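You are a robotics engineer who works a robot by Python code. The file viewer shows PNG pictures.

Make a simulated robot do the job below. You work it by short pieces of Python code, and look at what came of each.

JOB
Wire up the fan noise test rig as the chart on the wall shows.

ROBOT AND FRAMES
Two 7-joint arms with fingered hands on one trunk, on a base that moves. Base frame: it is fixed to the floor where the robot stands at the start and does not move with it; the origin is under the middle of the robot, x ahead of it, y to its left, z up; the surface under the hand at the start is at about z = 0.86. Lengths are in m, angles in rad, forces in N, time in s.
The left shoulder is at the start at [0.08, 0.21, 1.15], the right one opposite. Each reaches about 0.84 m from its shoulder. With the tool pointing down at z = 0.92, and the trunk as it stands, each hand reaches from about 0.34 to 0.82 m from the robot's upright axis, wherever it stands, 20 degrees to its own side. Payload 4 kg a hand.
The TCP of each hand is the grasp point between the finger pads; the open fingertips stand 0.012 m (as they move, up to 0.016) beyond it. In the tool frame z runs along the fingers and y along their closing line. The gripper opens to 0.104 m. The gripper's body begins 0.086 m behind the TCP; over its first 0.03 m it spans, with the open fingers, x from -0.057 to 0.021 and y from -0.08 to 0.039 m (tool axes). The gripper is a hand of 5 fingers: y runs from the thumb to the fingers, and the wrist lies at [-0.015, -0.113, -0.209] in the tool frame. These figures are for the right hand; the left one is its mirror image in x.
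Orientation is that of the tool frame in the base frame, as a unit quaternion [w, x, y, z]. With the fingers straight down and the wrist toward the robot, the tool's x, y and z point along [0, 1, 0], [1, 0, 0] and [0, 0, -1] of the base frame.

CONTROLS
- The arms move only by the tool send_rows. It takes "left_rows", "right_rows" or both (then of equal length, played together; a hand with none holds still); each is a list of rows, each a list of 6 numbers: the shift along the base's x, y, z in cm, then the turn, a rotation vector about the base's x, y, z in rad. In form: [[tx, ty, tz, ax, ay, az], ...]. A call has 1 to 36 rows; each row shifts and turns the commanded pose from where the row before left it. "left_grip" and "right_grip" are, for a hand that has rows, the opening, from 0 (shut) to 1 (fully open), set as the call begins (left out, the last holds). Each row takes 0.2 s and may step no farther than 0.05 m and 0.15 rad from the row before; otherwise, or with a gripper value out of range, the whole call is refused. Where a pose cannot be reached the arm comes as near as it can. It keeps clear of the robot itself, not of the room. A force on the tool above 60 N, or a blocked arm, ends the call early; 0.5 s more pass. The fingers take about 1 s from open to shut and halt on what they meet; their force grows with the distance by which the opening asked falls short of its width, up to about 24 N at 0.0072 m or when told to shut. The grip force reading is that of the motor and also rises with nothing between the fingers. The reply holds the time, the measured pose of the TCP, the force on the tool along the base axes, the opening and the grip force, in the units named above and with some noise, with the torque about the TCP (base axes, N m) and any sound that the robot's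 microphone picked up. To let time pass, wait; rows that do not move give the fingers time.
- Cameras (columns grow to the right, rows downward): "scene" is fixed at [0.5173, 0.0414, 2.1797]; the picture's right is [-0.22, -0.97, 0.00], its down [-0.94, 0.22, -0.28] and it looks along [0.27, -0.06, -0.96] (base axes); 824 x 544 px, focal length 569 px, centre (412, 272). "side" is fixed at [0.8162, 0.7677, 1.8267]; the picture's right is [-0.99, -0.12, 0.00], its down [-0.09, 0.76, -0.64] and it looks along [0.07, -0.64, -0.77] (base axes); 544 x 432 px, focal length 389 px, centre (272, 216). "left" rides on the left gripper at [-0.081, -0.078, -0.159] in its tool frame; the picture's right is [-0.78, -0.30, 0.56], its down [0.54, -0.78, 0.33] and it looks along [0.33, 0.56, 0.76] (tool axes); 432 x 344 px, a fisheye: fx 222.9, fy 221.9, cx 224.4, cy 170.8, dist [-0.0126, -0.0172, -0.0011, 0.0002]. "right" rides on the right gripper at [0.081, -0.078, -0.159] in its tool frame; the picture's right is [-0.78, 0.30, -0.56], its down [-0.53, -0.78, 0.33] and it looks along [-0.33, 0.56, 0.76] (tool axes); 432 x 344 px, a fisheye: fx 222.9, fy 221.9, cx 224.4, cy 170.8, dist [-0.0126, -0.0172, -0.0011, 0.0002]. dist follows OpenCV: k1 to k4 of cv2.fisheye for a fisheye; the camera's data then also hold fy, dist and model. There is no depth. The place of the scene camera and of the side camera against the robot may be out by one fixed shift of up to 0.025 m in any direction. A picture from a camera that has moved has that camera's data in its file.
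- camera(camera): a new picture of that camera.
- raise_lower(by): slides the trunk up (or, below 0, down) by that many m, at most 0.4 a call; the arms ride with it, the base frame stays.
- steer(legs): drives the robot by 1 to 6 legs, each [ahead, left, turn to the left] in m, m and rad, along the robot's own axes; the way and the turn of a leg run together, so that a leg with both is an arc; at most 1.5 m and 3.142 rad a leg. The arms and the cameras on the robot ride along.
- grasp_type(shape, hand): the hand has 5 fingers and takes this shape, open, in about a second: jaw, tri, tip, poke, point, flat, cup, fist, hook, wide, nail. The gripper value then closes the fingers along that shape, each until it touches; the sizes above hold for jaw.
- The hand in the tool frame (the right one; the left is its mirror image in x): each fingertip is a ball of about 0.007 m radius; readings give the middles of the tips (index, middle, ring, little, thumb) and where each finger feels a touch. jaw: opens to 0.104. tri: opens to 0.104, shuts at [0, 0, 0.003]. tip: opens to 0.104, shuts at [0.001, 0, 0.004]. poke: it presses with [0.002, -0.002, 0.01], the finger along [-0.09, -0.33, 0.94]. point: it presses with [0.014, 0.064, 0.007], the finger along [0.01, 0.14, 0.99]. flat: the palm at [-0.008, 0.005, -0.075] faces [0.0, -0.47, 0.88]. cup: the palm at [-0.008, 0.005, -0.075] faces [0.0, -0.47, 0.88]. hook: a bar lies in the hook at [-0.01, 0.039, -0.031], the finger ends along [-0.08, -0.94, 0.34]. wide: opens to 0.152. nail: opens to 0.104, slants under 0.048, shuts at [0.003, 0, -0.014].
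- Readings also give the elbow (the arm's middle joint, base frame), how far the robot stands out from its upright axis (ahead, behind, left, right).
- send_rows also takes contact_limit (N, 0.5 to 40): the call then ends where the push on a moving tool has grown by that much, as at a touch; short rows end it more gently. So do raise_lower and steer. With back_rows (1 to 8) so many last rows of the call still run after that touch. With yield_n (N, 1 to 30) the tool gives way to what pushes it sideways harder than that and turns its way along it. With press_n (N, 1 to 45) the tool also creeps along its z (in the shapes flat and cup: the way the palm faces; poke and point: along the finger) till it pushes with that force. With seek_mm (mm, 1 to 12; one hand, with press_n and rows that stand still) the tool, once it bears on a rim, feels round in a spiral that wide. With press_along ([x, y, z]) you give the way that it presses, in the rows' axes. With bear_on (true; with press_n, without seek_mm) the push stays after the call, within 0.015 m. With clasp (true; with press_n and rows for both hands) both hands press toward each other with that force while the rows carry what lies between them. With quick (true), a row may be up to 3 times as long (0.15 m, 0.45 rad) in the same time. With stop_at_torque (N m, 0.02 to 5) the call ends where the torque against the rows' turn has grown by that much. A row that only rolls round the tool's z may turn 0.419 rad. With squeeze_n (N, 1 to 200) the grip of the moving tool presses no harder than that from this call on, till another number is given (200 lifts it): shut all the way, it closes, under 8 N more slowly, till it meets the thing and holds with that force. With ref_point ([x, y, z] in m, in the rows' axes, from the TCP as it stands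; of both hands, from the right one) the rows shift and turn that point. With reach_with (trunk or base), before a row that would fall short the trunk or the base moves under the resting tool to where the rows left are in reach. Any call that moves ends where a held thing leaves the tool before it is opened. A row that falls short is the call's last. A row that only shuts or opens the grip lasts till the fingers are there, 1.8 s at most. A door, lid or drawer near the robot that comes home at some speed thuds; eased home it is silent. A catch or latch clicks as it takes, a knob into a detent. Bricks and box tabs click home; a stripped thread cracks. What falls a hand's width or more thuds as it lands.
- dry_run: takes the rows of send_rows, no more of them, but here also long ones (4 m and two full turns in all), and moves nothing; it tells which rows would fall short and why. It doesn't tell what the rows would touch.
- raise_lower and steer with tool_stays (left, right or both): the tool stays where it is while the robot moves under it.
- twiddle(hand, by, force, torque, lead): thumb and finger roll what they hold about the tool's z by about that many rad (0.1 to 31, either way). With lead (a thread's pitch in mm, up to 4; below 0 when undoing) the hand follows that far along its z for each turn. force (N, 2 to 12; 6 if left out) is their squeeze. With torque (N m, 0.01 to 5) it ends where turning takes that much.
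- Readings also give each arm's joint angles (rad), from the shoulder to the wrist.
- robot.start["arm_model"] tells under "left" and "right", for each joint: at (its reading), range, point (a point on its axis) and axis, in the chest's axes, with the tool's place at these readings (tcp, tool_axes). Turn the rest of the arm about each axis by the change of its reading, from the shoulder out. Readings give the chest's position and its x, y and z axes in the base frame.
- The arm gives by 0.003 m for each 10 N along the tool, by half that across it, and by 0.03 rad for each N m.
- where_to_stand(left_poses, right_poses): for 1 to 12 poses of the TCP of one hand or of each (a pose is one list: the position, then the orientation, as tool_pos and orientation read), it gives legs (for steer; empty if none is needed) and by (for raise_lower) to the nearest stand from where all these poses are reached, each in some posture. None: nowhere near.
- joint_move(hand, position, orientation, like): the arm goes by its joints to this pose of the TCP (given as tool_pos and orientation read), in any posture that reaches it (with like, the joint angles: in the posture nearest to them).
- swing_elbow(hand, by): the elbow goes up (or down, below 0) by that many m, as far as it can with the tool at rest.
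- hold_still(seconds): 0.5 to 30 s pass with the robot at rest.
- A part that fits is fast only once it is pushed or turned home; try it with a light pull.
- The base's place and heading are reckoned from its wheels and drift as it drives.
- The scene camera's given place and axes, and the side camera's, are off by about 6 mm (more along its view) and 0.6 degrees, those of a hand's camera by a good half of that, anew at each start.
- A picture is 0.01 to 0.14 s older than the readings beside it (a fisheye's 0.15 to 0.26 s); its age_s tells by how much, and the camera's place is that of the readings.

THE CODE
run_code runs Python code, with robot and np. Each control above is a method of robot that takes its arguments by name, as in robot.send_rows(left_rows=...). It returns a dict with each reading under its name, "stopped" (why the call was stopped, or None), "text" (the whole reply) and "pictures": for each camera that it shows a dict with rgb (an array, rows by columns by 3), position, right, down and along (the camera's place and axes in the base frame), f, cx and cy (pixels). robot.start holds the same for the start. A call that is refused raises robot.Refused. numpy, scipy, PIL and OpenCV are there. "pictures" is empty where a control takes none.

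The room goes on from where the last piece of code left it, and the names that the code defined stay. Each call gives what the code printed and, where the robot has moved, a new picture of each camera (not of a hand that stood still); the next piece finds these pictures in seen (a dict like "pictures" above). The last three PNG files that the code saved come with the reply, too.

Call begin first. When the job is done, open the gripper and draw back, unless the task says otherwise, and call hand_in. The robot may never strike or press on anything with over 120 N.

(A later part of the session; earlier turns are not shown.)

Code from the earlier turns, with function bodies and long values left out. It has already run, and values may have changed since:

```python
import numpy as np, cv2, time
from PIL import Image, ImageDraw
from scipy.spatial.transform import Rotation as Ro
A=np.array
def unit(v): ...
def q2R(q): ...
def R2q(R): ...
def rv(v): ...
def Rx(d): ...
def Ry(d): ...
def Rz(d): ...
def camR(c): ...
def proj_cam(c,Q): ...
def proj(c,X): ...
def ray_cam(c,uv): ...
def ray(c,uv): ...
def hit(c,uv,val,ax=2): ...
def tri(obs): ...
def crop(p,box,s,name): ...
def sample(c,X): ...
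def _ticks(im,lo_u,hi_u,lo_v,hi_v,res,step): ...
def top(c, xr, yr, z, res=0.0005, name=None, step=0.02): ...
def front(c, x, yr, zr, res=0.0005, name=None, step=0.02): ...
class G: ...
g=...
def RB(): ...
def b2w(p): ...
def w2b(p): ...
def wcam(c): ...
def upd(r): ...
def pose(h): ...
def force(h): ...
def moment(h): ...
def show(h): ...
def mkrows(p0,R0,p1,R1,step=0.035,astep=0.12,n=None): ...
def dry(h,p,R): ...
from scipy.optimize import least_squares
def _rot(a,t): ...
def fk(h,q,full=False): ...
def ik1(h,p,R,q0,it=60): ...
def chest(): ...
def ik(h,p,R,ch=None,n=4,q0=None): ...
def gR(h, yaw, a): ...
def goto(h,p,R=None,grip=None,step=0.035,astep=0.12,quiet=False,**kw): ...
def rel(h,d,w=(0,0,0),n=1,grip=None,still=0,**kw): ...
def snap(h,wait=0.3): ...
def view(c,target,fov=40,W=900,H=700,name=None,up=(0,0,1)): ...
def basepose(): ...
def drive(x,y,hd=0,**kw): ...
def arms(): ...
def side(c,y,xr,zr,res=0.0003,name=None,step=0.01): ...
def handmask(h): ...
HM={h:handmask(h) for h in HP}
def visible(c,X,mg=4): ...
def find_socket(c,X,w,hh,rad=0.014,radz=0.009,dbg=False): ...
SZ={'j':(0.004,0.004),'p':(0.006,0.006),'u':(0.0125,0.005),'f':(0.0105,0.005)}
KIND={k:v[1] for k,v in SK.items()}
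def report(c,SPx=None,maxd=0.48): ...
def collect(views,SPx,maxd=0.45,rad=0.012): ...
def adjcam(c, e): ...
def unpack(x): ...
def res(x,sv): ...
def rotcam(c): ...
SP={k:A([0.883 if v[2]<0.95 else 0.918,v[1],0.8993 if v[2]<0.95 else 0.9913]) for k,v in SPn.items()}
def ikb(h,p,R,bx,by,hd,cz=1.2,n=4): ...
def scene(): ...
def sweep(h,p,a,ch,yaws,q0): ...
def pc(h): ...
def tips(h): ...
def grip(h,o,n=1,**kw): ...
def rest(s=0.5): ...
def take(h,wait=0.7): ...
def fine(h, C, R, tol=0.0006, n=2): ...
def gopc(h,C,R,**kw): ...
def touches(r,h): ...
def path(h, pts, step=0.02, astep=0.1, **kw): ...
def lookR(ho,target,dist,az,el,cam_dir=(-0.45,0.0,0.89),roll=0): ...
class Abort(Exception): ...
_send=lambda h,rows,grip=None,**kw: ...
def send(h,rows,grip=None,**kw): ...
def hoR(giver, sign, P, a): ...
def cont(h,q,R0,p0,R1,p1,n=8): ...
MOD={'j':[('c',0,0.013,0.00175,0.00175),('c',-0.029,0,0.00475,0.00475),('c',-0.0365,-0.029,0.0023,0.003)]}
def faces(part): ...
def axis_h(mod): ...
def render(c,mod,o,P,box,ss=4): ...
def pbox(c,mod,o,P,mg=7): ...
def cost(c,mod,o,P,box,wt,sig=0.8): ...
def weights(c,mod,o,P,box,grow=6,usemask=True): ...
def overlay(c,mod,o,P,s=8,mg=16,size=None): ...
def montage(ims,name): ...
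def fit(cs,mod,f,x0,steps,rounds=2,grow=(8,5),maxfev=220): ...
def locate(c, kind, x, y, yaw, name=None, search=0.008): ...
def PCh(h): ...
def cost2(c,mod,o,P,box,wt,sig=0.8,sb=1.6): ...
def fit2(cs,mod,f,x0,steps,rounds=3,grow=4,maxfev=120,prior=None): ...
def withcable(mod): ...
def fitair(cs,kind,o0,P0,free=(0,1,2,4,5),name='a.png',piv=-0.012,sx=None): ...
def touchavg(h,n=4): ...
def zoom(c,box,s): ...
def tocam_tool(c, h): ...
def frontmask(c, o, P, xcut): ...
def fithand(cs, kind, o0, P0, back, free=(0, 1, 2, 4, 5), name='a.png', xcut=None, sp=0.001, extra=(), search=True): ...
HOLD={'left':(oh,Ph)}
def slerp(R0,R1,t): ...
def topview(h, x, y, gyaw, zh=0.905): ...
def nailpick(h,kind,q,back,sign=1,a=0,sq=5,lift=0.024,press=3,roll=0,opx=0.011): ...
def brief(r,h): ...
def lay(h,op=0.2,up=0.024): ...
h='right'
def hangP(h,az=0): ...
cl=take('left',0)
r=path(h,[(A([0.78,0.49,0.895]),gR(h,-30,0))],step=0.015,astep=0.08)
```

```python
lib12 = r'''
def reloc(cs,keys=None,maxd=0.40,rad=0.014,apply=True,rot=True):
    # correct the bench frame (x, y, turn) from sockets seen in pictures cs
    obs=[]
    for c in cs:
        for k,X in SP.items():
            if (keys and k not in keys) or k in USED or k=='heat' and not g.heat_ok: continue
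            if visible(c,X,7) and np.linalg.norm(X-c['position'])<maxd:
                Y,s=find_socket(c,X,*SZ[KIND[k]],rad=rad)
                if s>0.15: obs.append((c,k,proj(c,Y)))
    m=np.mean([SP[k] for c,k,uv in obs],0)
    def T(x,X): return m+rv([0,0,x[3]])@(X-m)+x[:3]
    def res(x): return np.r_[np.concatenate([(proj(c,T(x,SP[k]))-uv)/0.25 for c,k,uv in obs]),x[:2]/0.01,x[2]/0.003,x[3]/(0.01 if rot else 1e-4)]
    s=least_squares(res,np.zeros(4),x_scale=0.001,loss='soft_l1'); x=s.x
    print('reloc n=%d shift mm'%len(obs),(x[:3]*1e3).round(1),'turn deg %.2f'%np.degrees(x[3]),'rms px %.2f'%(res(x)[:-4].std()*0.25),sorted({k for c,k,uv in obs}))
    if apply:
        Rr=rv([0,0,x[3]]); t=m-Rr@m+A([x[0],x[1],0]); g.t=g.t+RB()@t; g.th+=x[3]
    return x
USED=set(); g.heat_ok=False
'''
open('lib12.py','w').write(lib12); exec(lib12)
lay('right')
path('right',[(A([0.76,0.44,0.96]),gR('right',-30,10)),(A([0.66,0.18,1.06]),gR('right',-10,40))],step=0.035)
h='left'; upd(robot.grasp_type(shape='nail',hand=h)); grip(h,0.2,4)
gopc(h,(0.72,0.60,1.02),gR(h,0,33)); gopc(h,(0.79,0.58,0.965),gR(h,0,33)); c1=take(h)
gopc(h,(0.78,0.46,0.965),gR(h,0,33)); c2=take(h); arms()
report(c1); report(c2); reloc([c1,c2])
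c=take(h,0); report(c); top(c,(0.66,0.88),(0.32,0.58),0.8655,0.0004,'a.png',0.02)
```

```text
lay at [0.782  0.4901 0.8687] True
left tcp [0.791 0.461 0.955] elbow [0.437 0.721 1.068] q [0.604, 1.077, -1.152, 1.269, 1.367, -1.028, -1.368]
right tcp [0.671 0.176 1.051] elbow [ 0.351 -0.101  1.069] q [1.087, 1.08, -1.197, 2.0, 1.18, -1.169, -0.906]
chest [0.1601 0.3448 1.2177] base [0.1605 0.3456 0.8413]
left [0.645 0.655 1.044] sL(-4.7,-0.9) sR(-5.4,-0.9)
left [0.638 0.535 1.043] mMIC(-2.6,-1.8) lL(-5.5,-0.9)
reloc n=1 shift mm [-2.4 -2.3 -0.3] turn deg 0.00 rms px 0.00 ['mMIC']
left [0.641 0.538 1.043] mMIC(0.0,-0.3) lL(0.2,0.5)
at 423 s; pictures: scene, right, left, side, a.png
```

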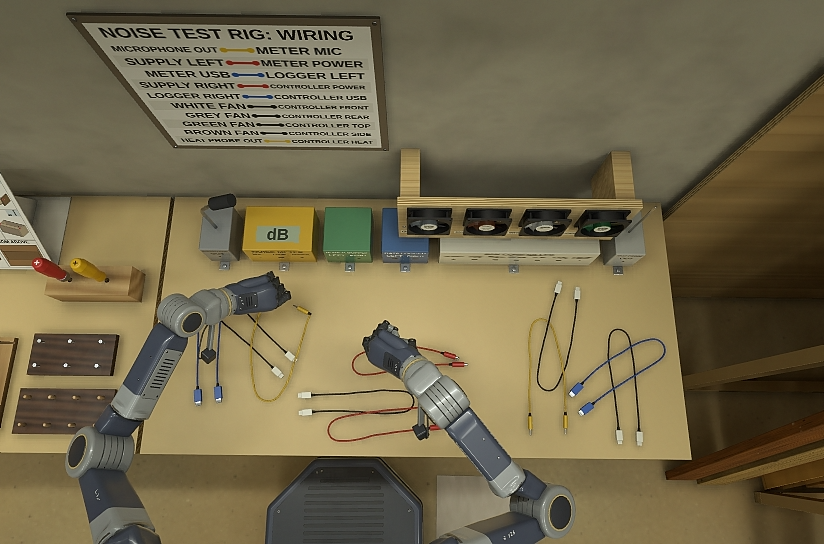

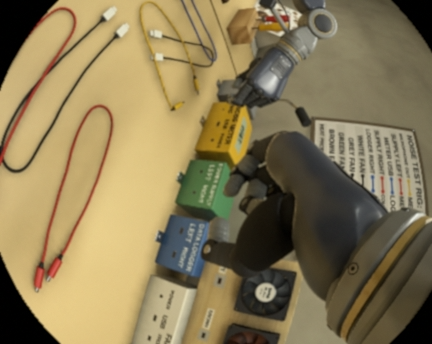

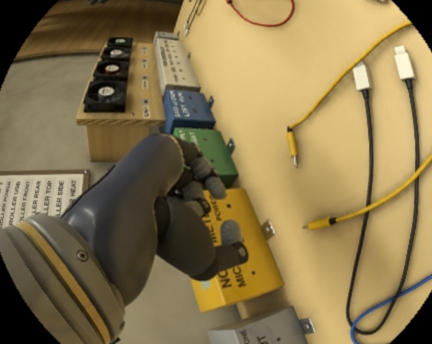

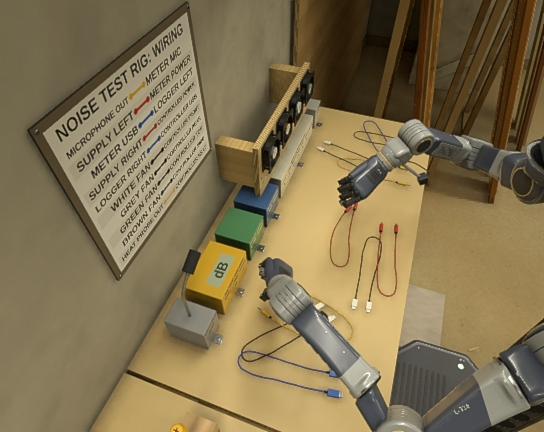

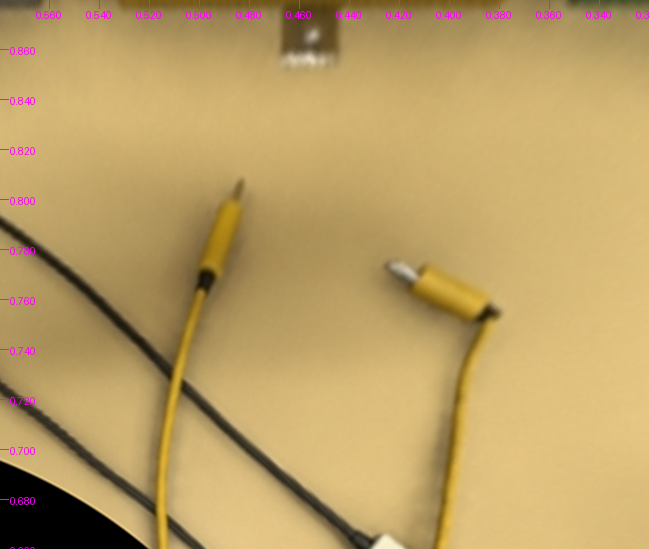

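```python
def relocate(h,ys,x=0.76,z=1.01,a=50,**kw):
    cs=[]
    for y in ys:
        gopc(h,(x,y,z),gR(h,0,a)); cs.append(take(h))
    return reloc(cs,**kw),cs
x,cs=relocate(h,(0.44,0.57),rot=True)
c=take(h,0); report(c)
c=topview(h,0.785,0.49,-10,zh=0.91) if False else None
gopc(h,(0.79,0.465,0.92),gR(h,-18,20)); c=take(h); c['occ']=HM[h]
q=locate(c,'j',0.797,0.487,-18,'a.png',search=0.004); arms()
```

```text
reloc n=10 shift mm [1.5 1.1 0.2] turn deg 0.15 rms px 0.16 ['mMIC', 'mPOW', 'mUSB', 'mic', 'sL', 'sR']
left [0.6   0.646 1.042] mic(-0.4,0.6) mMIC(-0.3,0.3) mUSB(-0.4,0.4) mPOW(-0.3,0.2) sL(-1.3,0.1)
plug front [0.796  0.4877] yaw -20.5 cost 268
left tcp [0.796 0.463 0.91 ] elbow [0.487 0.68  1.102] q [0.37, 1.21, -1.124, 0.716, 1.7, -1.326, -1.841]
right tcp [0.671 0.179 1.053] elbow [ 0.349 -0.101  1.069] q [1.086, 1.084, -1.194, 2.0, 1.183, -1.171, -0.902]
chest [0.1607 0.3477 1.2157] base [0.1611 0.3487 0.6875]
at 430 s; pictures: scene, left, side, a.png
```

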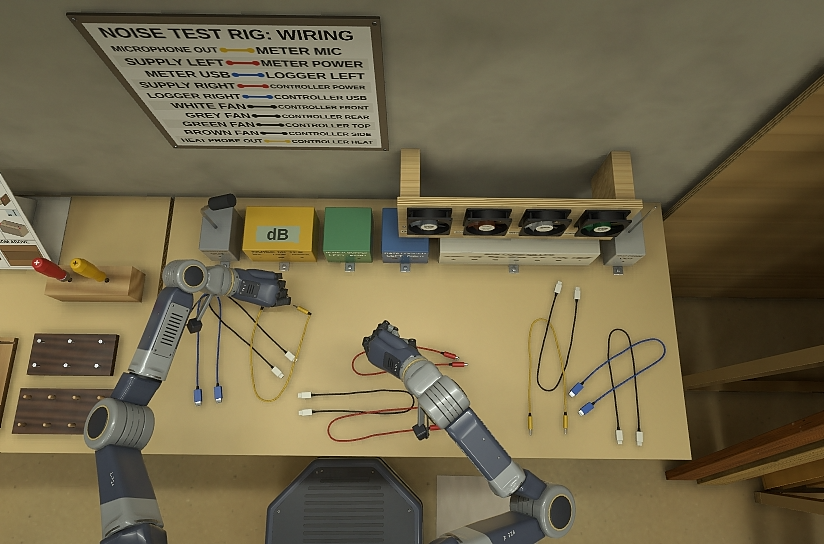

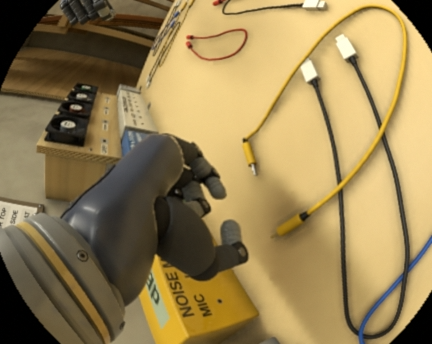

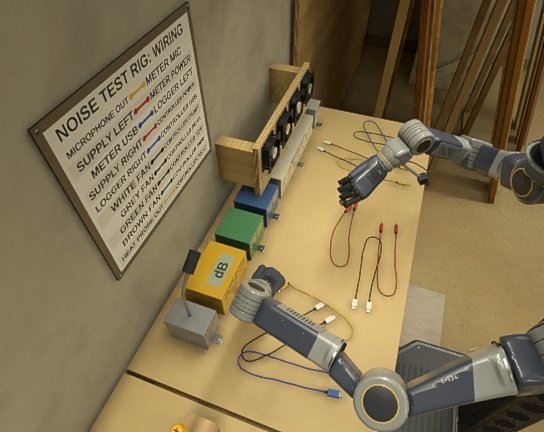

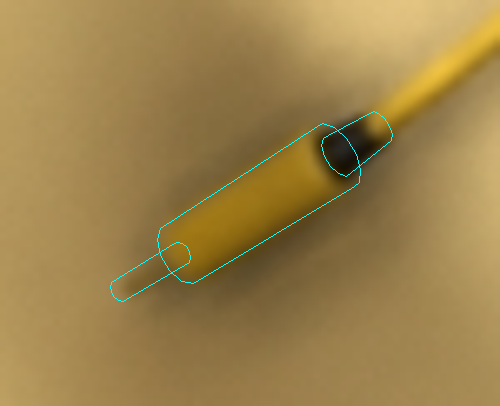

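```python
def both(tl,tr,step=0.025,astep=0.1,**kw):
    # tl, tr: (pinch centre, R) for each hand
    D={}
    for h,t in (('left',tl),('right',tr)):
        p0,R0=pose(h); D[h]=(p0,R0,A(t[0])-t[1]@PCh(h),t[1])
    n=max(len(mkrows(*D[h],step,astep)) for h in D)
    r=upd(robot.send_rows(left_rows=mkrows(*D['left'],n=n),right_rows=mkrows(*D['right'],n=n),**kw))
    if r['stopped']: raise Abort(r['stopped'])
    return r
print(dry('right',[0.80,0.35,1.03],gR('right',45,65)).split('\n')[0],dry('right',[0.81,0.50,1.01],gR('right',45,65)).split('\n')[0])
gopc('right',(0.78,0.33,1.04),gR('right',45,65),grip=0.06)
nailpick('left','j',q,0.022,sign=-1,a=33,sq=4,lift=0.02,press=4)
co=take('left',0.5); cr=take('right',0)
Pt=gR('left',0,33).T; ot=PCh('left')+A([0,-0.002,0])-0.003*Pt[:,2]+0.022*Pt[:,0]
montage([overlay(tocam_tool(c_,'left'),MOD['j'],ot,Pt,size=500,mg=16) for c_ in (co,cr)],'a.png'); arms()
```

```text
every row is in reach every row is in reach
  tipz 0.8682 0.8686 open 0.0206 gf 0.1 F [-0.7  1.2  3.9] touch i[-6.3 12.6 -7.1] t[ -7.7 -13.   -7.4]
  tipz 0.8675 0.8691 open 0.0054 gf 4.2 F [-1.3  0.1  3.6] touch i[-4.3  3.  -9.7] t[ -0.9  -7.5 -10.2]
  tipz 0.8853 0.8883 open 0.0045 gf 2.7 F [-0.4 -0.2  0.2] touch i[ -3.4   3.2 -11.4] t[ -1.8  -6.9 -11.2]
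left tcp [0.784 0.492 0.877] elbow [0.433 0.715 1.053] q [0.578, 1.023, -1.124, 0.93, 1.656, -1.199, -2.063]
right tcp [0.789 0.339 1.036] elbow [0.466 0.01  1.066] q [0.457, 1.082, -0.958, 1.037, 1.95, -1.232, -2.515]
chest [0.1631 0.3491 1.2183] base [0.1611 0.3487 0.6875]
at 443 s; pictures: scene, right, left, side, a.png
```

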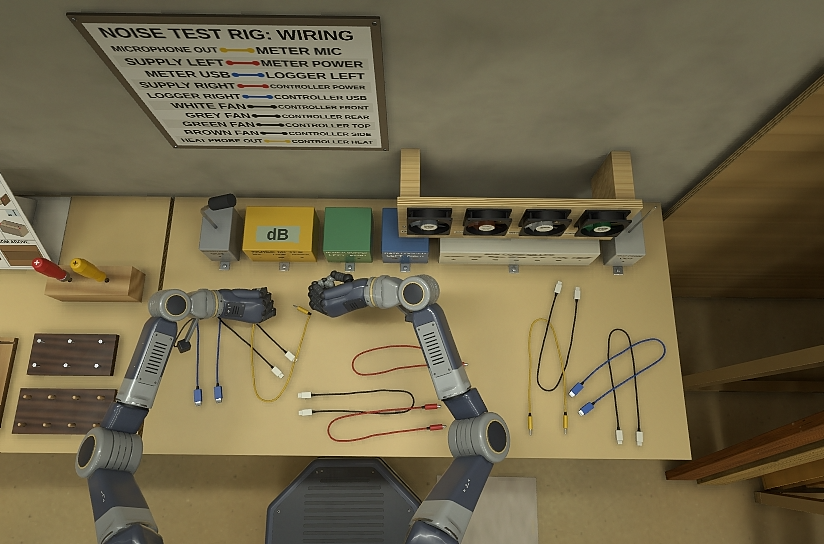

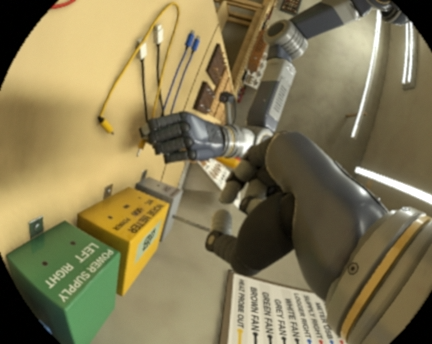

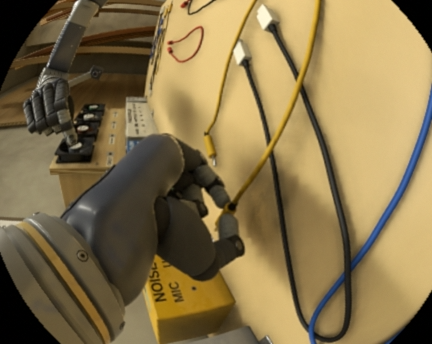

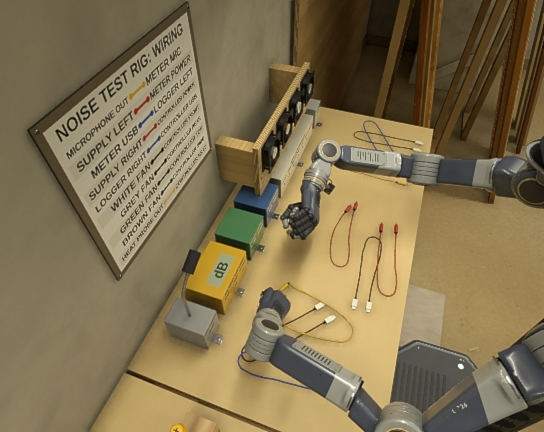

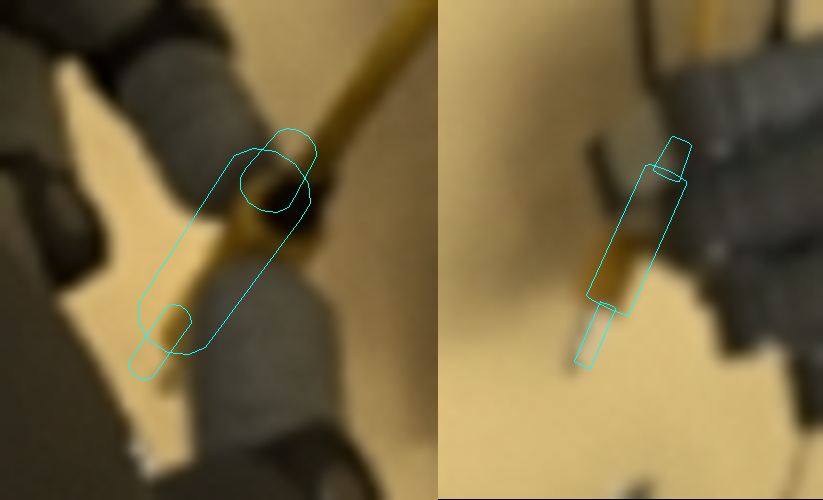

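```python
lib13 = r'''
PAN=[]
def panel(c,center,half=30,size=480,mod=None,o=None,P=None,marks=()):
    u,v=np.round(proj(c,center)).astype(int); box=(u-half,v-half,u+half,v+half); s=size/(2*half)
    im=Image.fromarray(c['rgb']).crop(box); a=np.asarray(im).astype(float); hi=np.percentile(a,99.5)
    im=Image.fromarray((255*np.clip(a/hi,0,1)**0.8).astype(np.uint8)).resize((size,size),Image.BICUBIC); d=ImageDraw.Draw(im)
    f=lambda X:(proj(c,X)-box[:2]+0.5)*s
    if mod is not None:
        for part in mod:
            hl=cv2.convexHull(f(o+np.vstack([q[0] for q in faces(part)])@P.T).astype(np.float32))[:,0]
            pts=np.vstack([hl,hl[:1]])
            for i in range(len(hl)):
                L=np.linalg.norm(pts[i+1]-pts[i])
                for t in np.arange(0,L,5): d.point(tuple(pts[i]+(pts[i+1]-pts[i])*t/L),fill=(0,255,255))
    for X in marks:
        x,y=f(X)
        for dx,dy in((1,0),(-1,0),(0,1),(0,-1)): d.line([x+dx*14,y+dy*14,x+dx*24,y+dy*24],fill=(255,0,255))
    return im,(c,box,s)
def panels(L,name='a.png'):
    PAN[:]=[x[1] for x in L]; g.psize=L[0][0].width; montage([x[0] for x in L],name)
def pk(x,y):
    i=int(x//g.psize); c,box,s=PAN[i]; return c,A([(x-i*g.psize)/s+box[0]-0.5,y/s+box[1]-0.5])
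def inhand(h):
    p,R=pose(h); o,P=HOLD[h]; return p+R@o,R@P
def sethold(h,o,P):
    p,R=pose(h); HOLD[h]=(R.T@(o-p),R.T@P)
def aim(h,S,gap,kind,level=True,Pw=None):
    # pinch centre and R that put the nose tip `gap` before socket S
    o,P=HOLD[h]; R=((np.eye(3) if Pw is None else Pw)@P.T) if level else pose(h)[1]; L=MOD[kind][0][2]
    p=S-A([gap,0,0])-R@(o+L*P[:,0]); return p+R@PCh(h),R
def ptfit(h,pts,sp=(0.002,0.0015,0.0015),sa=(6,6)):
    # pts: (axial coordinate, (x,y) in the last montage)
    o0,P0=inhand(h); pv=P0.T@(pc(h)-o0); pv[1:]=0
    def f(x):
        P=P0@Rz(x[4])@Ry(x[3]); return o0+P0@(x[:3]+pv)-P@pv,P
    def res(x):
        o,P=f(x); return np.r_[np.concatenate([(proj(pk(*xy)[0],o+P@(A([s,0,0]) if np.isscalar(s) else A(s)))-pk(*xy)[1])/0.5 for s,xy in pts]),x[:3]/A(sp),x[3:]/A(sa)]
    x=least_squares(res,np.zeros(5),x_scale=[1e-3]*3+[1,1]).x
    print('pt fit shift',(x[:3]*1e3).round(1),'pitch,yaw',x[3:].round(1),'res px',(res(x)[:-5]*0.5).round(1)); sethold(h,*f(x))
'''
open('lib13.py','w').write(lib13); exec(lib13)
HOLD['left']=(ot+Pt@A([0.0015,0.0018,-0.0022]),Pt)
S=SP['mic']; Ct,Rt=aim('left',S,0.012,'j'); print(Ct)
gopc('left',pc('left')+[0.01,0.01,0.018],gR('left',-12,33),step=0.008,astep=0.05)
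both((Ct-[0.012,0,0],Rt),((0.81,0.47,1.02),gR('right',45,65)),step=0.012,astep=0.05)
gopc('left',Ct,Rt,step=0.006); r=rest(0.7); brief(r,'left')
co=take('left',0); cr=take('right',0); o,P=inhand('left'); tp=o+0.013*P[:,0]; print('tip-socket',tp-S)
panels([panel(c_,o,30,600,MOD['j'],o,P,[S]) for c_ in (co,cr)])
```

```text
[0.8345 0.5949 0.9045]
  tipz 0.9021 0.9052 open 0.0045 gf 3.1 F [-0.3 -0.7  0.2] touch i[ -2.8   3.  -10.8] t[ -1.3  -6.6 -10.3]
tip-socket [-0.0107  0.0003  0.0001]
at 450 s; pictures: scene, right, left, side, a.png
```

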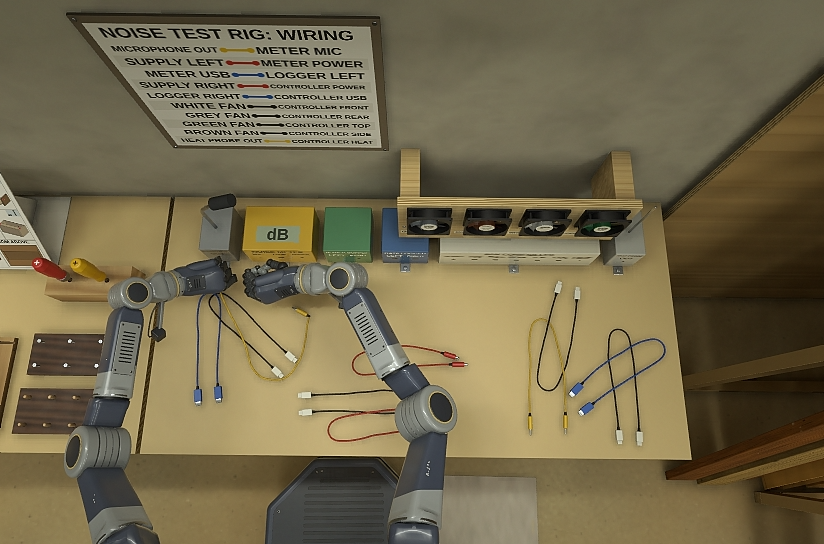

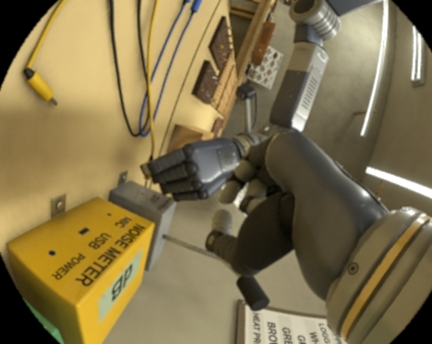

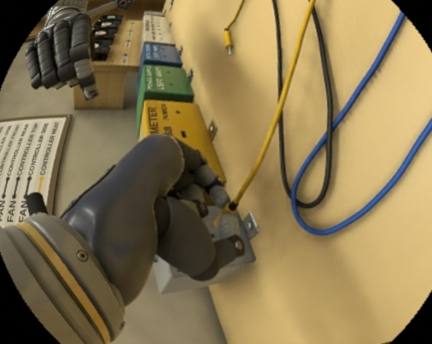

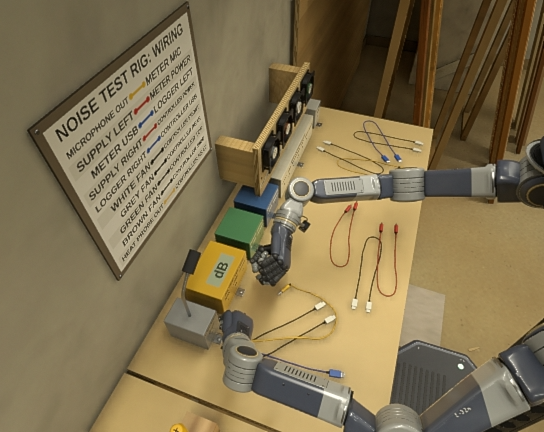

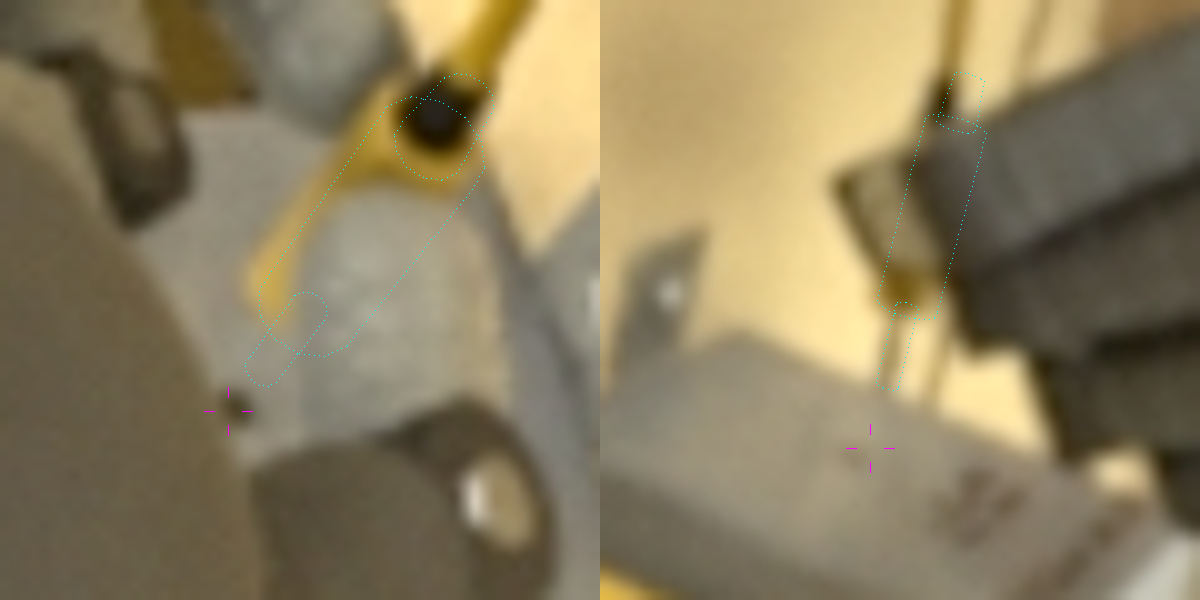

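```python
def fixcam(S,xy):
    i=int(xy[0]//g.psize); c,uv=pk(*xy); d0=ray(c,uv); d1=unit(S-c['position']); w=np.cross(d0,d1); Rr=rv(w)
    c2=dict(c)
    for k in ('right','down','along'): c2[k]=Rr@c[k]
    PAN[i]=(c2,)+PAN[i][1:]
def seeS(S,xy):
    c,uv=pk(*xy); X=hit(c,uv,S[0],0); print('socket seen off by',((X-S)*1e3).round(1)); return X
Sm=seeS(S,(237,410)); fixcam(Sm,(850,458))
ptfit('left',[(0.012,(250,354)),(-0.0325,(437,110)),(0.0125,(884,390)),(-0.033,(941,98))],sp=(0.0015,0.002,0.002))
Ct,Rt=aim('left',Sm,0.003,'j'); print(Ct-pc('left'),np.degrees(Ro.from_matrix(Rt@pose('left')[1].T).as_rotvec()))
gopc('left',Ct,Rt,step=0.005); fine('left',Ct,Rt,n=1); r=rest(0.5); brief(r,'left')
def look(h,S,kind,half=30,size=600):
    co=take(h,0); cr=take('right' if h=='left' else 'left',0); o,P=inhand(h); tp=o+MOD[kind][0][2]*P[:,0]; print('tip-socket mm',((tp-S)*1e3).round(1))
    panels([panel(c_,o,half,size,MOD[kind],o,P,[S]) for c_ in (co,cr)]); return co,cr
look('left',Sm,'j');
```

```text
socket seen off by [ 0.  -0.  -0.9]
pt fit shift [-1.1 -1.   0.7] pitch,yaw [-1.8  0.3] res px [ 0.   0.1  0.6 -0.3 -0.1  0.3  0.8  0.8]
[ 0.0089  0.0008 -0.0018] [-0.0477  1.719  -0.5597]
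  tipz 0.9001 0.9026 open 0.0000 gf 3.6 F [-0.4  0.3  0. ] touch -
tip-socket mm [-3.4  0.1 -0.9]
at 453 s; pictures: scene, left, side, a.png
```

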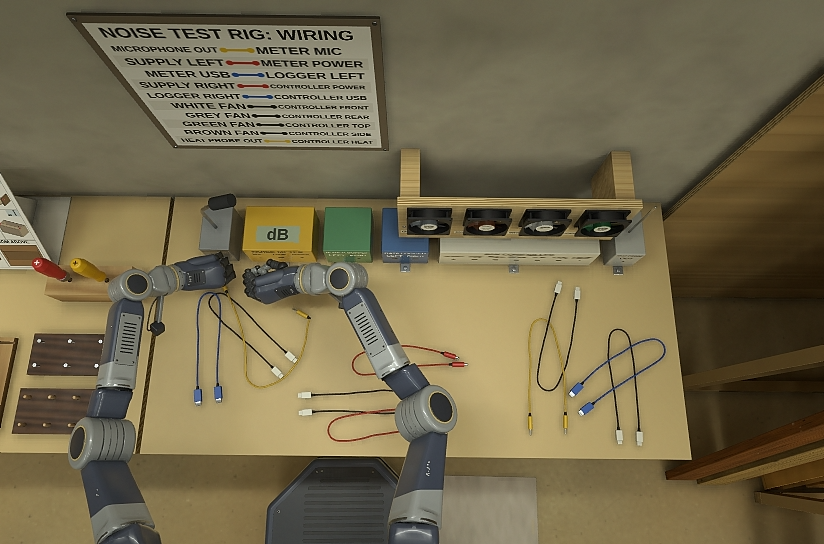

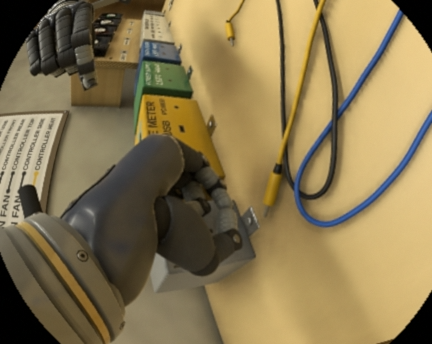

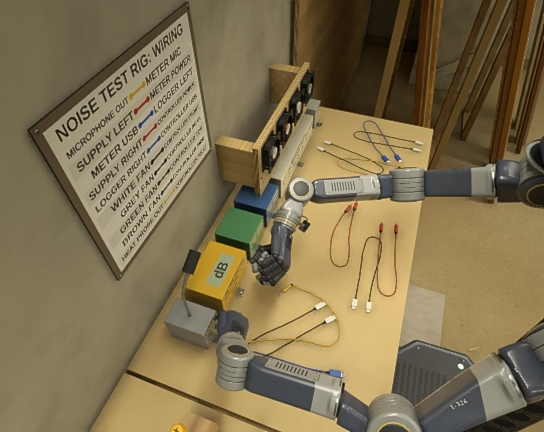

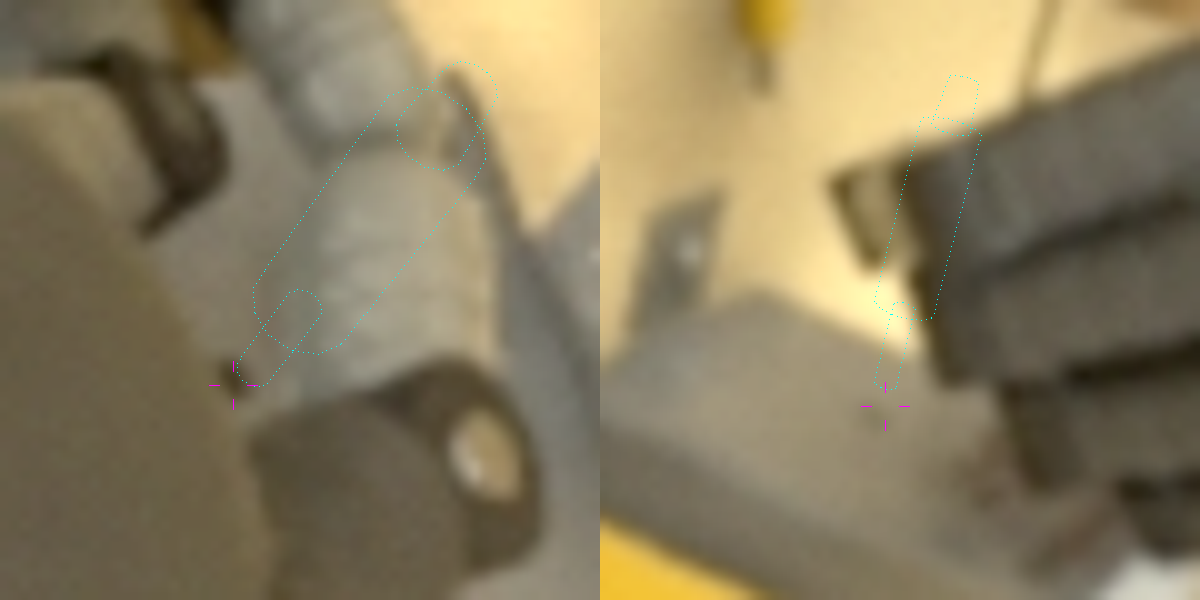

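```python
h='left'
for a in (30,22,14):
    R=gR(h,0,a); x0=0.84-(30-a)*0.0012
    gopc(h,(0.825,S[1],0.903),pose(h)[1],step=0.02); gopc(h,(x0-0.005,S[1],0.903),R,step=0.02)
    r=rel(h,[0.868-x0,0,0],n=16,contact_limit=2.0); print(a,'pinch x at stop',pc(h),'gap',S[0]-pc(h)[0],bool(r['stopped']),r.get('left_touch'))
gopc(h,(0.81,S[1]-0.02,0.92),gR(h,0,20)); grip(h,0.2,4)
c=take(h); top(c,(0.76,0.88),(0.54,0.66),0.8655,0.00025,'a.png',0.01); arms()
```

```text
left t=453.6 p [0.8537 0.5956 0.8908] F [0.5 0.3 0.2] M [-0.03  0.01  0.02] open 0.0 gf 4.1 stop: stopped in row 1 (left hand): the held thing left the tool; the commanded pose is now the measured one
Traceback (most recent call last):
  File "code54", line 5, in <module>
    gopc(h,(0.825,S[1],0.903),pose(h)[1],step=0.02); gopc(h,(x0-0.005,S[1],0.903),R,step=0.02)
    ~~~~^^^^^^^^^^^^^^^^^^^^^^^^^^^^^^^^^^^^^^^^^^^
  File "code30", line 8, in send
    show(h); raise Abort(r['stopped'])
             ^^^^^^^^^^^^^^^^^^^^^^^^^
Abort: stopped in row 1 (left hand): the held thing left the tool; the commanded pose is now the measured one
at 454 s; pictures: scene, side
```

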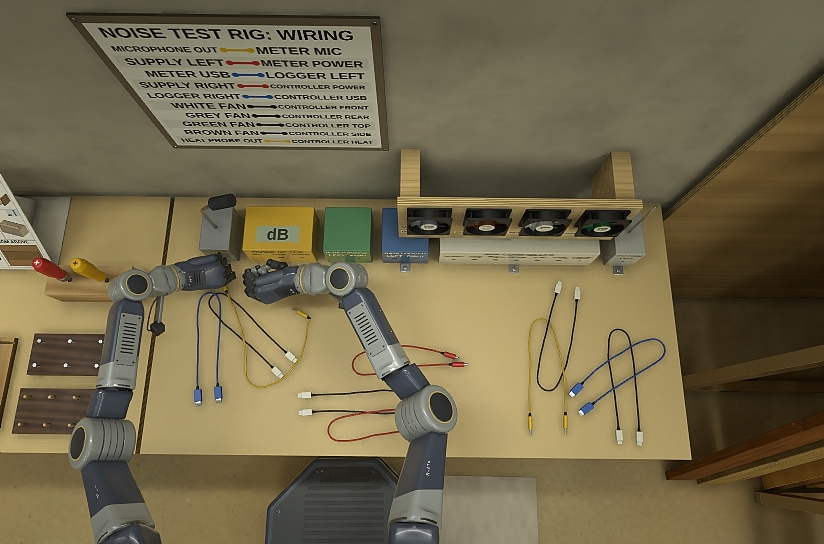

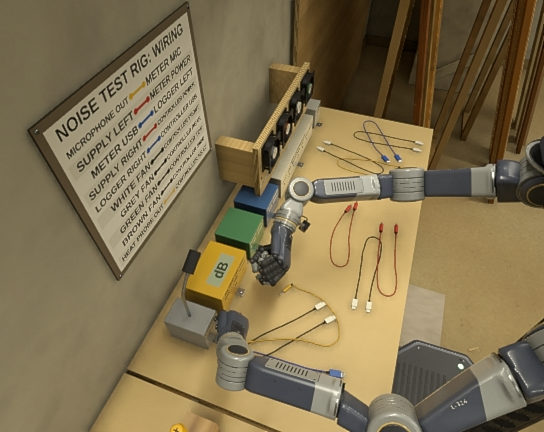

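```python
for a in (30,22,14):
    R=gR(h,0,a); x0=0.84-(30-a)*0.0012
    gopc(h,(0.825,S[1]+0.008,0.903),pose(h)[1],step=0.02); gopc(h,(x0-0.005,S[1]+0.008,0.903),R,step=0.02)
    r=rel(h,[0.868-x0,0,0],n=16,contact_limit=2.0); print(a,'pinch x at stop',pc(h),'gap',S[0]-pc(h)[0],bool(r['stopped']),r.get('left_touch'))
gopc(h,(0.81,S[1]-0.02,0.92),gR(h,0,20)); grip(h,0.2,4)
c=take(h); top(c,(0.76,0.88),(0.54,0.66),0.8655,0.00025,'a.png',0.01); arms()
```

```text
30 pinch x at stop [0.8536 0.6084 0.9042] gap 0.029365277145537494 True [None, None, None, [0.0464, 0.0121, -0.0389], None]
22 pinch x at stop [0.8433 0.6073 0.9032] gap 0.03973832540850186 True [None, None, None, [0.0513, 0.0122, -0.042], None]
14 pinch x at stop [0.8335 0.6047 0.9021] gap 0.04954827599978373 False None
left tcp [0.815 0.581 0.907] elbow [0.452 0.724 1.09 ] q [0.564, 1.164, -1.031, 0.749, 1.56, -1.283, -1.721]
right tcp [0.82  0.479 1.016] elbow [0.509 0.114 1.085] q [0.051, 1.164, -0.908, 0.702, 1.943, -1.047, -2.585]
chest [0.1633 0.3498 1.2177] base [0.1611 0.3487 0.6875]
at 468 s; pictures: scene, left, side, a.png
```

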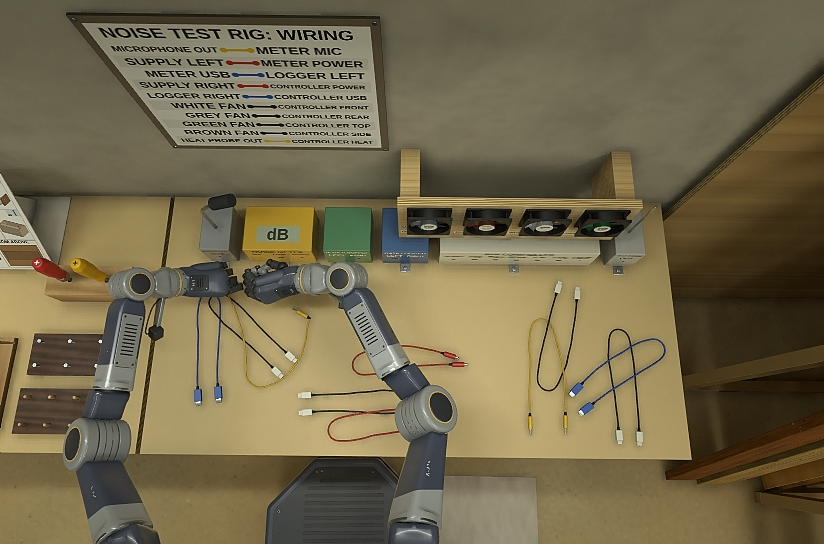

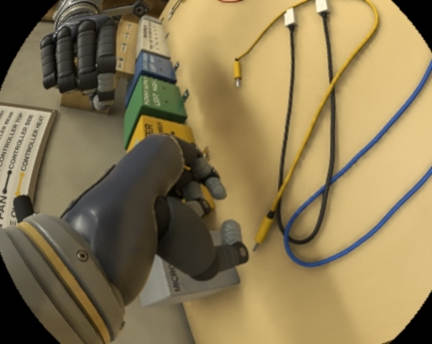

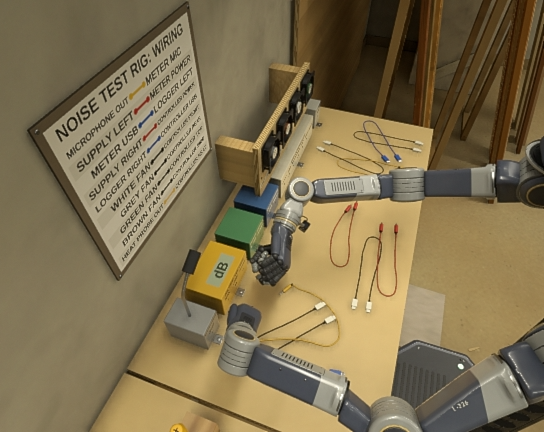

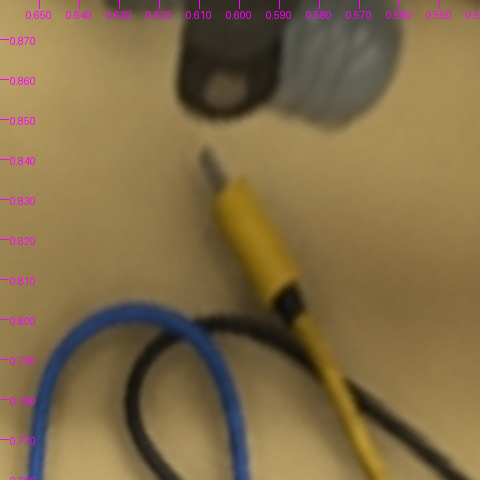

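```python
c['occ']=HM[h]; q=locate(c,'j',0.832,0.603,27,'a.png',search=0.003)
gopc('right',(0.79,0.38,1.03),gR('right',45,65))
nailpick(h,'j',q,0.010,sign=-1,a=24,sq=4,lift=0.012,press=4)
for i in range(3): brief(rest(1.5),h)
c=take(h,0); crop(c,(190,170,270,250),6,'b.png')
r=path(h,[(A([0.822,0.545,0.88]),gR(h,5,24))],step=0.01,astep=0.06); brief(r,h)
```

```text
plug front [0.8312 0.6031] yaw 29.1 cost 270
  tipz 0.8686 0.8686 open 0.0217 gf 0.1 F [ 0.1 -0.2  3.3] touch i[-6.2 13.5 -7. ]
  tipz 0.8671 0.8693 open 0.0064 gf 4.1 F [ 0.4 -0.7  4. ] touch i[-4.6  3.4 -9.2] t[-2.8 -7.  -8.8]
  tipz 0.8761 0.8790 open 0.0042 gf 2.9 F [-0.5 -0.5 -0.8] touch i[ -3.    1.8 -11.1] t[ -1.4  -6.6 -11.3]
  tipz 0.8759 0.8788 open 0.0042 gf 2.6 F [-0.  -0.4 -0.4] touch i[ -3.6   2.2 -11.3] t[ -2.4  -7.2 -10.8]
  tipz 0.8759 0.8788 open 0.0041 gf 3.0 F [-0.5  0.3 -0.3] touch i[ -3.    2.7 -11.5] t[ -1.2  -7.3 -10.3]
  tipz 0.8759 0.8788 open 0.0041 gf 2.8 F [0.1 0.4 0.1] touch i[ -3.2   2.8 -11.2] t[ -1.6  -6.8 -10.1]
  tipz 0.8795 0.8825 open 0.0041 gf 2.8 F [-0.3 -0.4 -0.5] touch i[ -3.8   3.1 -11.4] t[-1.  -7.1 -9.8]
at 488 s; pictures: scene, right, left, side, a.png, b.png
```

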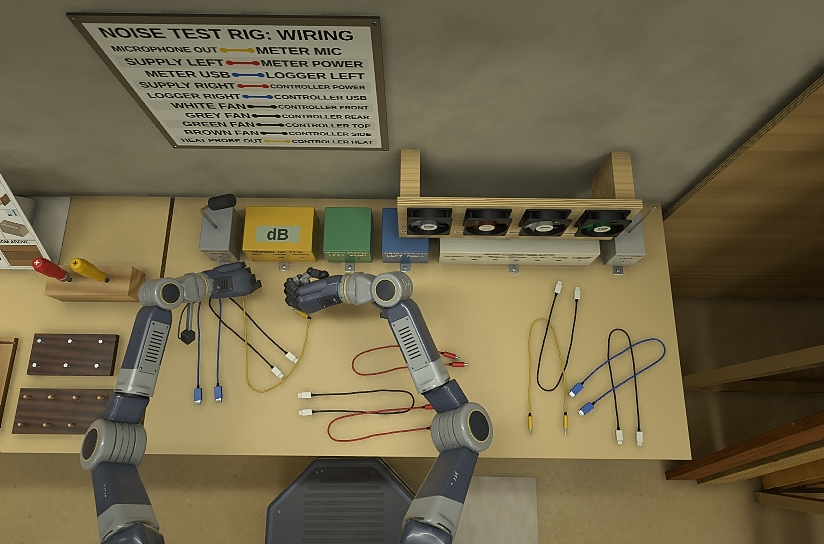

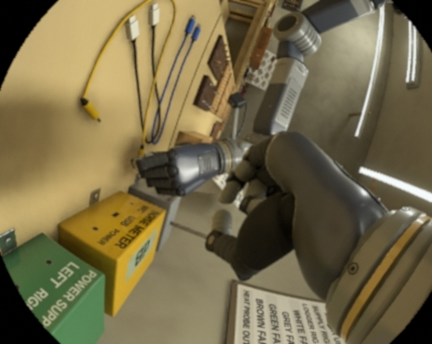

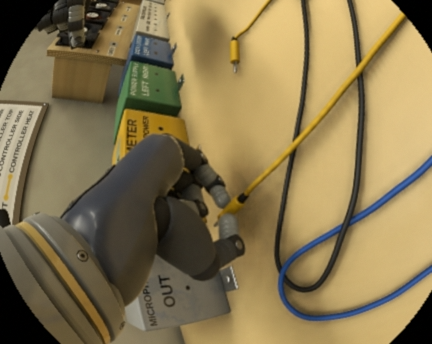

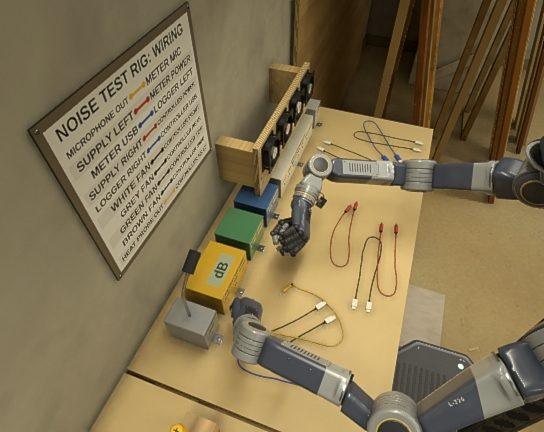

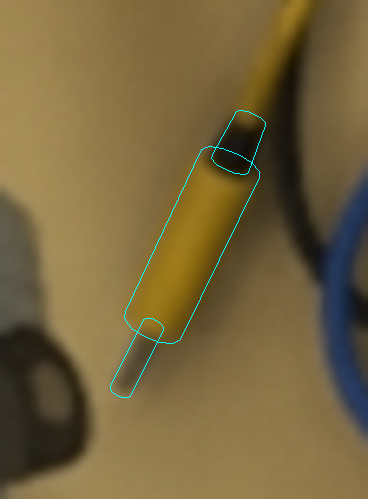

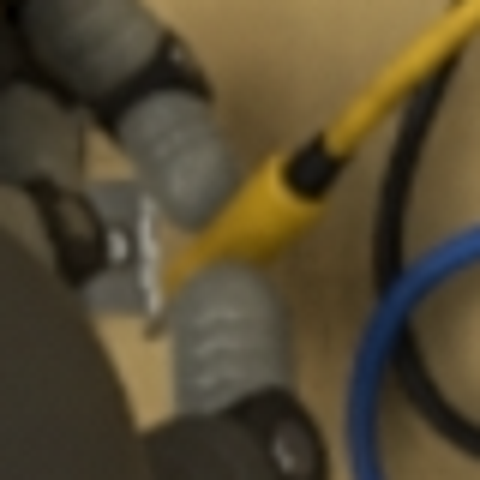

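```python
for i in range(8):
    r=rest(2.0); brief(r,h)
    if g.st['left_opening']<0.002: break
```

```text
tipz 0.8794 0.8824 open 0.0041 gf 3.2 F [ 0.3 -0.4  0.4] touch i[ -2.2   3.7 -10.7] t[ -1.   -6.5 -10. ]
  tipz 0.8794 0.8824 open 0.0041 gf 3.3 F [ 0.7 -0.1  0.6] touch i[ -2.3   2.9 -11.7] t[-1.3 -6.6 -9.8]
  tipz 0.8794 0.8824 open 0.0041 gf 2.3 F [-0.5  0.2  0.4] touch i[ -2.9   2.8 -10.9] t[-0.7 -6.9 -9.8]
  tipz 0.8794 0.8824 open 0.0041 gf 2.8 F [ 0.6 -0.3  0.2] touch i[ -3.1   3.3 -11.1] t[ -1.   -7.2 -10.5]
  tipz 0.8794 0.8824 open 0.0041 gf 2.9 F [ 0.   0.2 -0.3] touch i[ -2.7   3.1 -11.4] t[ -1.2  -6.5 -10. ]
  tipz 0.8794 0.8824 open 0.0041 gf 3.0 F [-0.2  0.6 -0.6] touch i[ -2.8   3.4 -10. ] t[ -1.4  -6.9 -10.5]
  tipz 0.8794 0.8824 open 0.0041 gf 2.7 F [-0.1 -0.7  0. ] touch i[ -3.2   3.  -11.5] t[ -1.   -6.4 -10.3]
  tipz 0.8794 0.8824 open 0.0041 gf 3.4 F [-0.   0.1  0. ] touch i[ -2.7   3.6 -11.3] t[ -1.2  -6.7 -10.2]
at 504 s; pictures: scene, side
```

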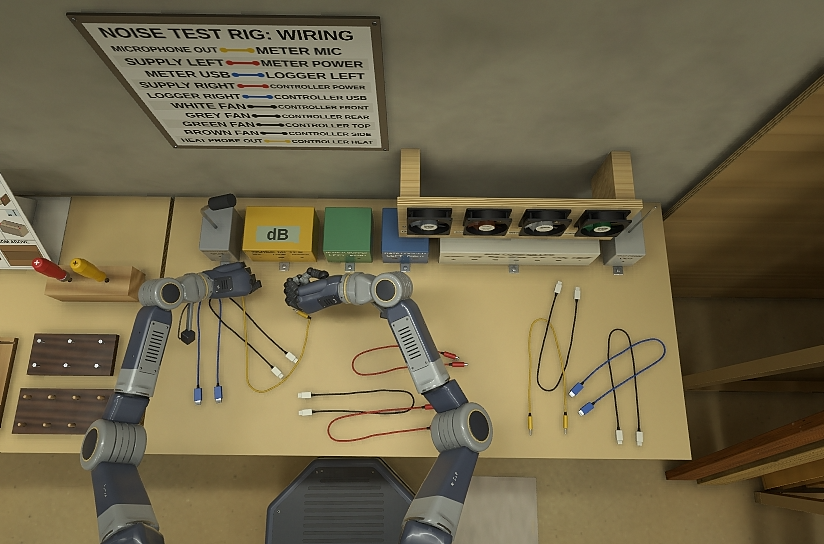

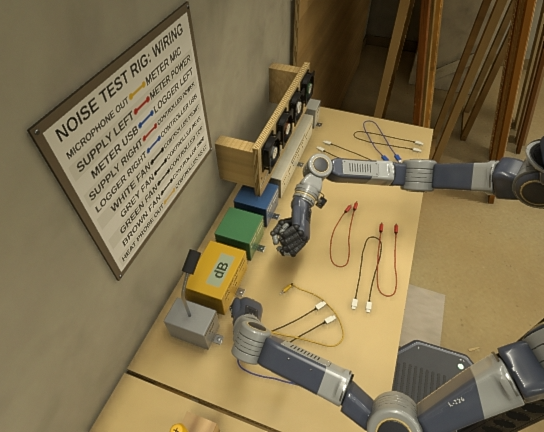

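```python
lay(h,up=0.02)
gopc(h,(0.815,0.515,0.915),gR(h,5,20)); c=take(h); c['occ']=HM[h]
q=locate(c,'j',0.833,0.545,8,'b.png',search=0.006)
gopc('right',(0.80,0.42,1.04),gR('right',45,65))
def preins(h,kind,q,back,a,S,obs=None,tilt=None,gap=0.008,sq=4,dn=-0.0048):
    nailpick(h,kind,q,back,sign=-1,a=a,sq=sq,lift=0.012,press=4)
    s=1 if h=='right' else -1
    Pt=gR(h,0,a).T; HOLD[h]=(PCh(h)+A([0,-0.0025,0])+dn*Pt[:,2]+back*Pt[:,0],Pt)
    Pw=Ry(-((tilt or a)-a)); Ct,Rt=aim(h,S,gap,kind,Pw=Pw)
    path(h,[(A([min(pc(h)[0]+0.004,Ct[0]-0.004),pc(h)[1]*0.6+Ct[1]*0.4,0.893]),slerp(pose(h)[1],Rt,0.5)),(Ct-[0.004,0,0],Rt),(Ct,Rt)],step=0.009,astep=0.07)
    r=rest(0.6); brief(r,h); return look(h,S,kind)
preins(h,'j',q,0.023,26,SP['mic'],tilt=30);
```

```text
lay at [0.823  0.5459 0.8699] True
plug front [0.8317 0.5487] yaw 7.7 cost 195
  tipz 0.8687 0.8690 open 0.0215 gf 0.2 F [2.2 0.4 3.4] touch i[-6.2 13.9 -6.6]
  tipz 0.8685 0.8696 open 0.0063 gf 3.5 F [-1.1 -1.1  3.7] touch i[-5.4  7.  -9.3] t[ -3.2  -7.  -12. ]
  tipz 0.8785 0.8797 open 0.0059 gf 2.7 F [-0.6 -0.1 -0.7] touch i[ -2.9   3.1 -12. ] t[ -3.4  -5.7 -11.8]
  tipz 0.9003 0.9012 open 0.0059 gf 3.0 F [-0.6 -0.9 -0.2] touch i[ -3.5   2.  -11.4] t[ -3.3  -5.3 -11.4]
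tip-socket mm [-8.4 -0.1 -1.1]
at 524 s; pictures: scene, right, left, side, b.png, a.png
```

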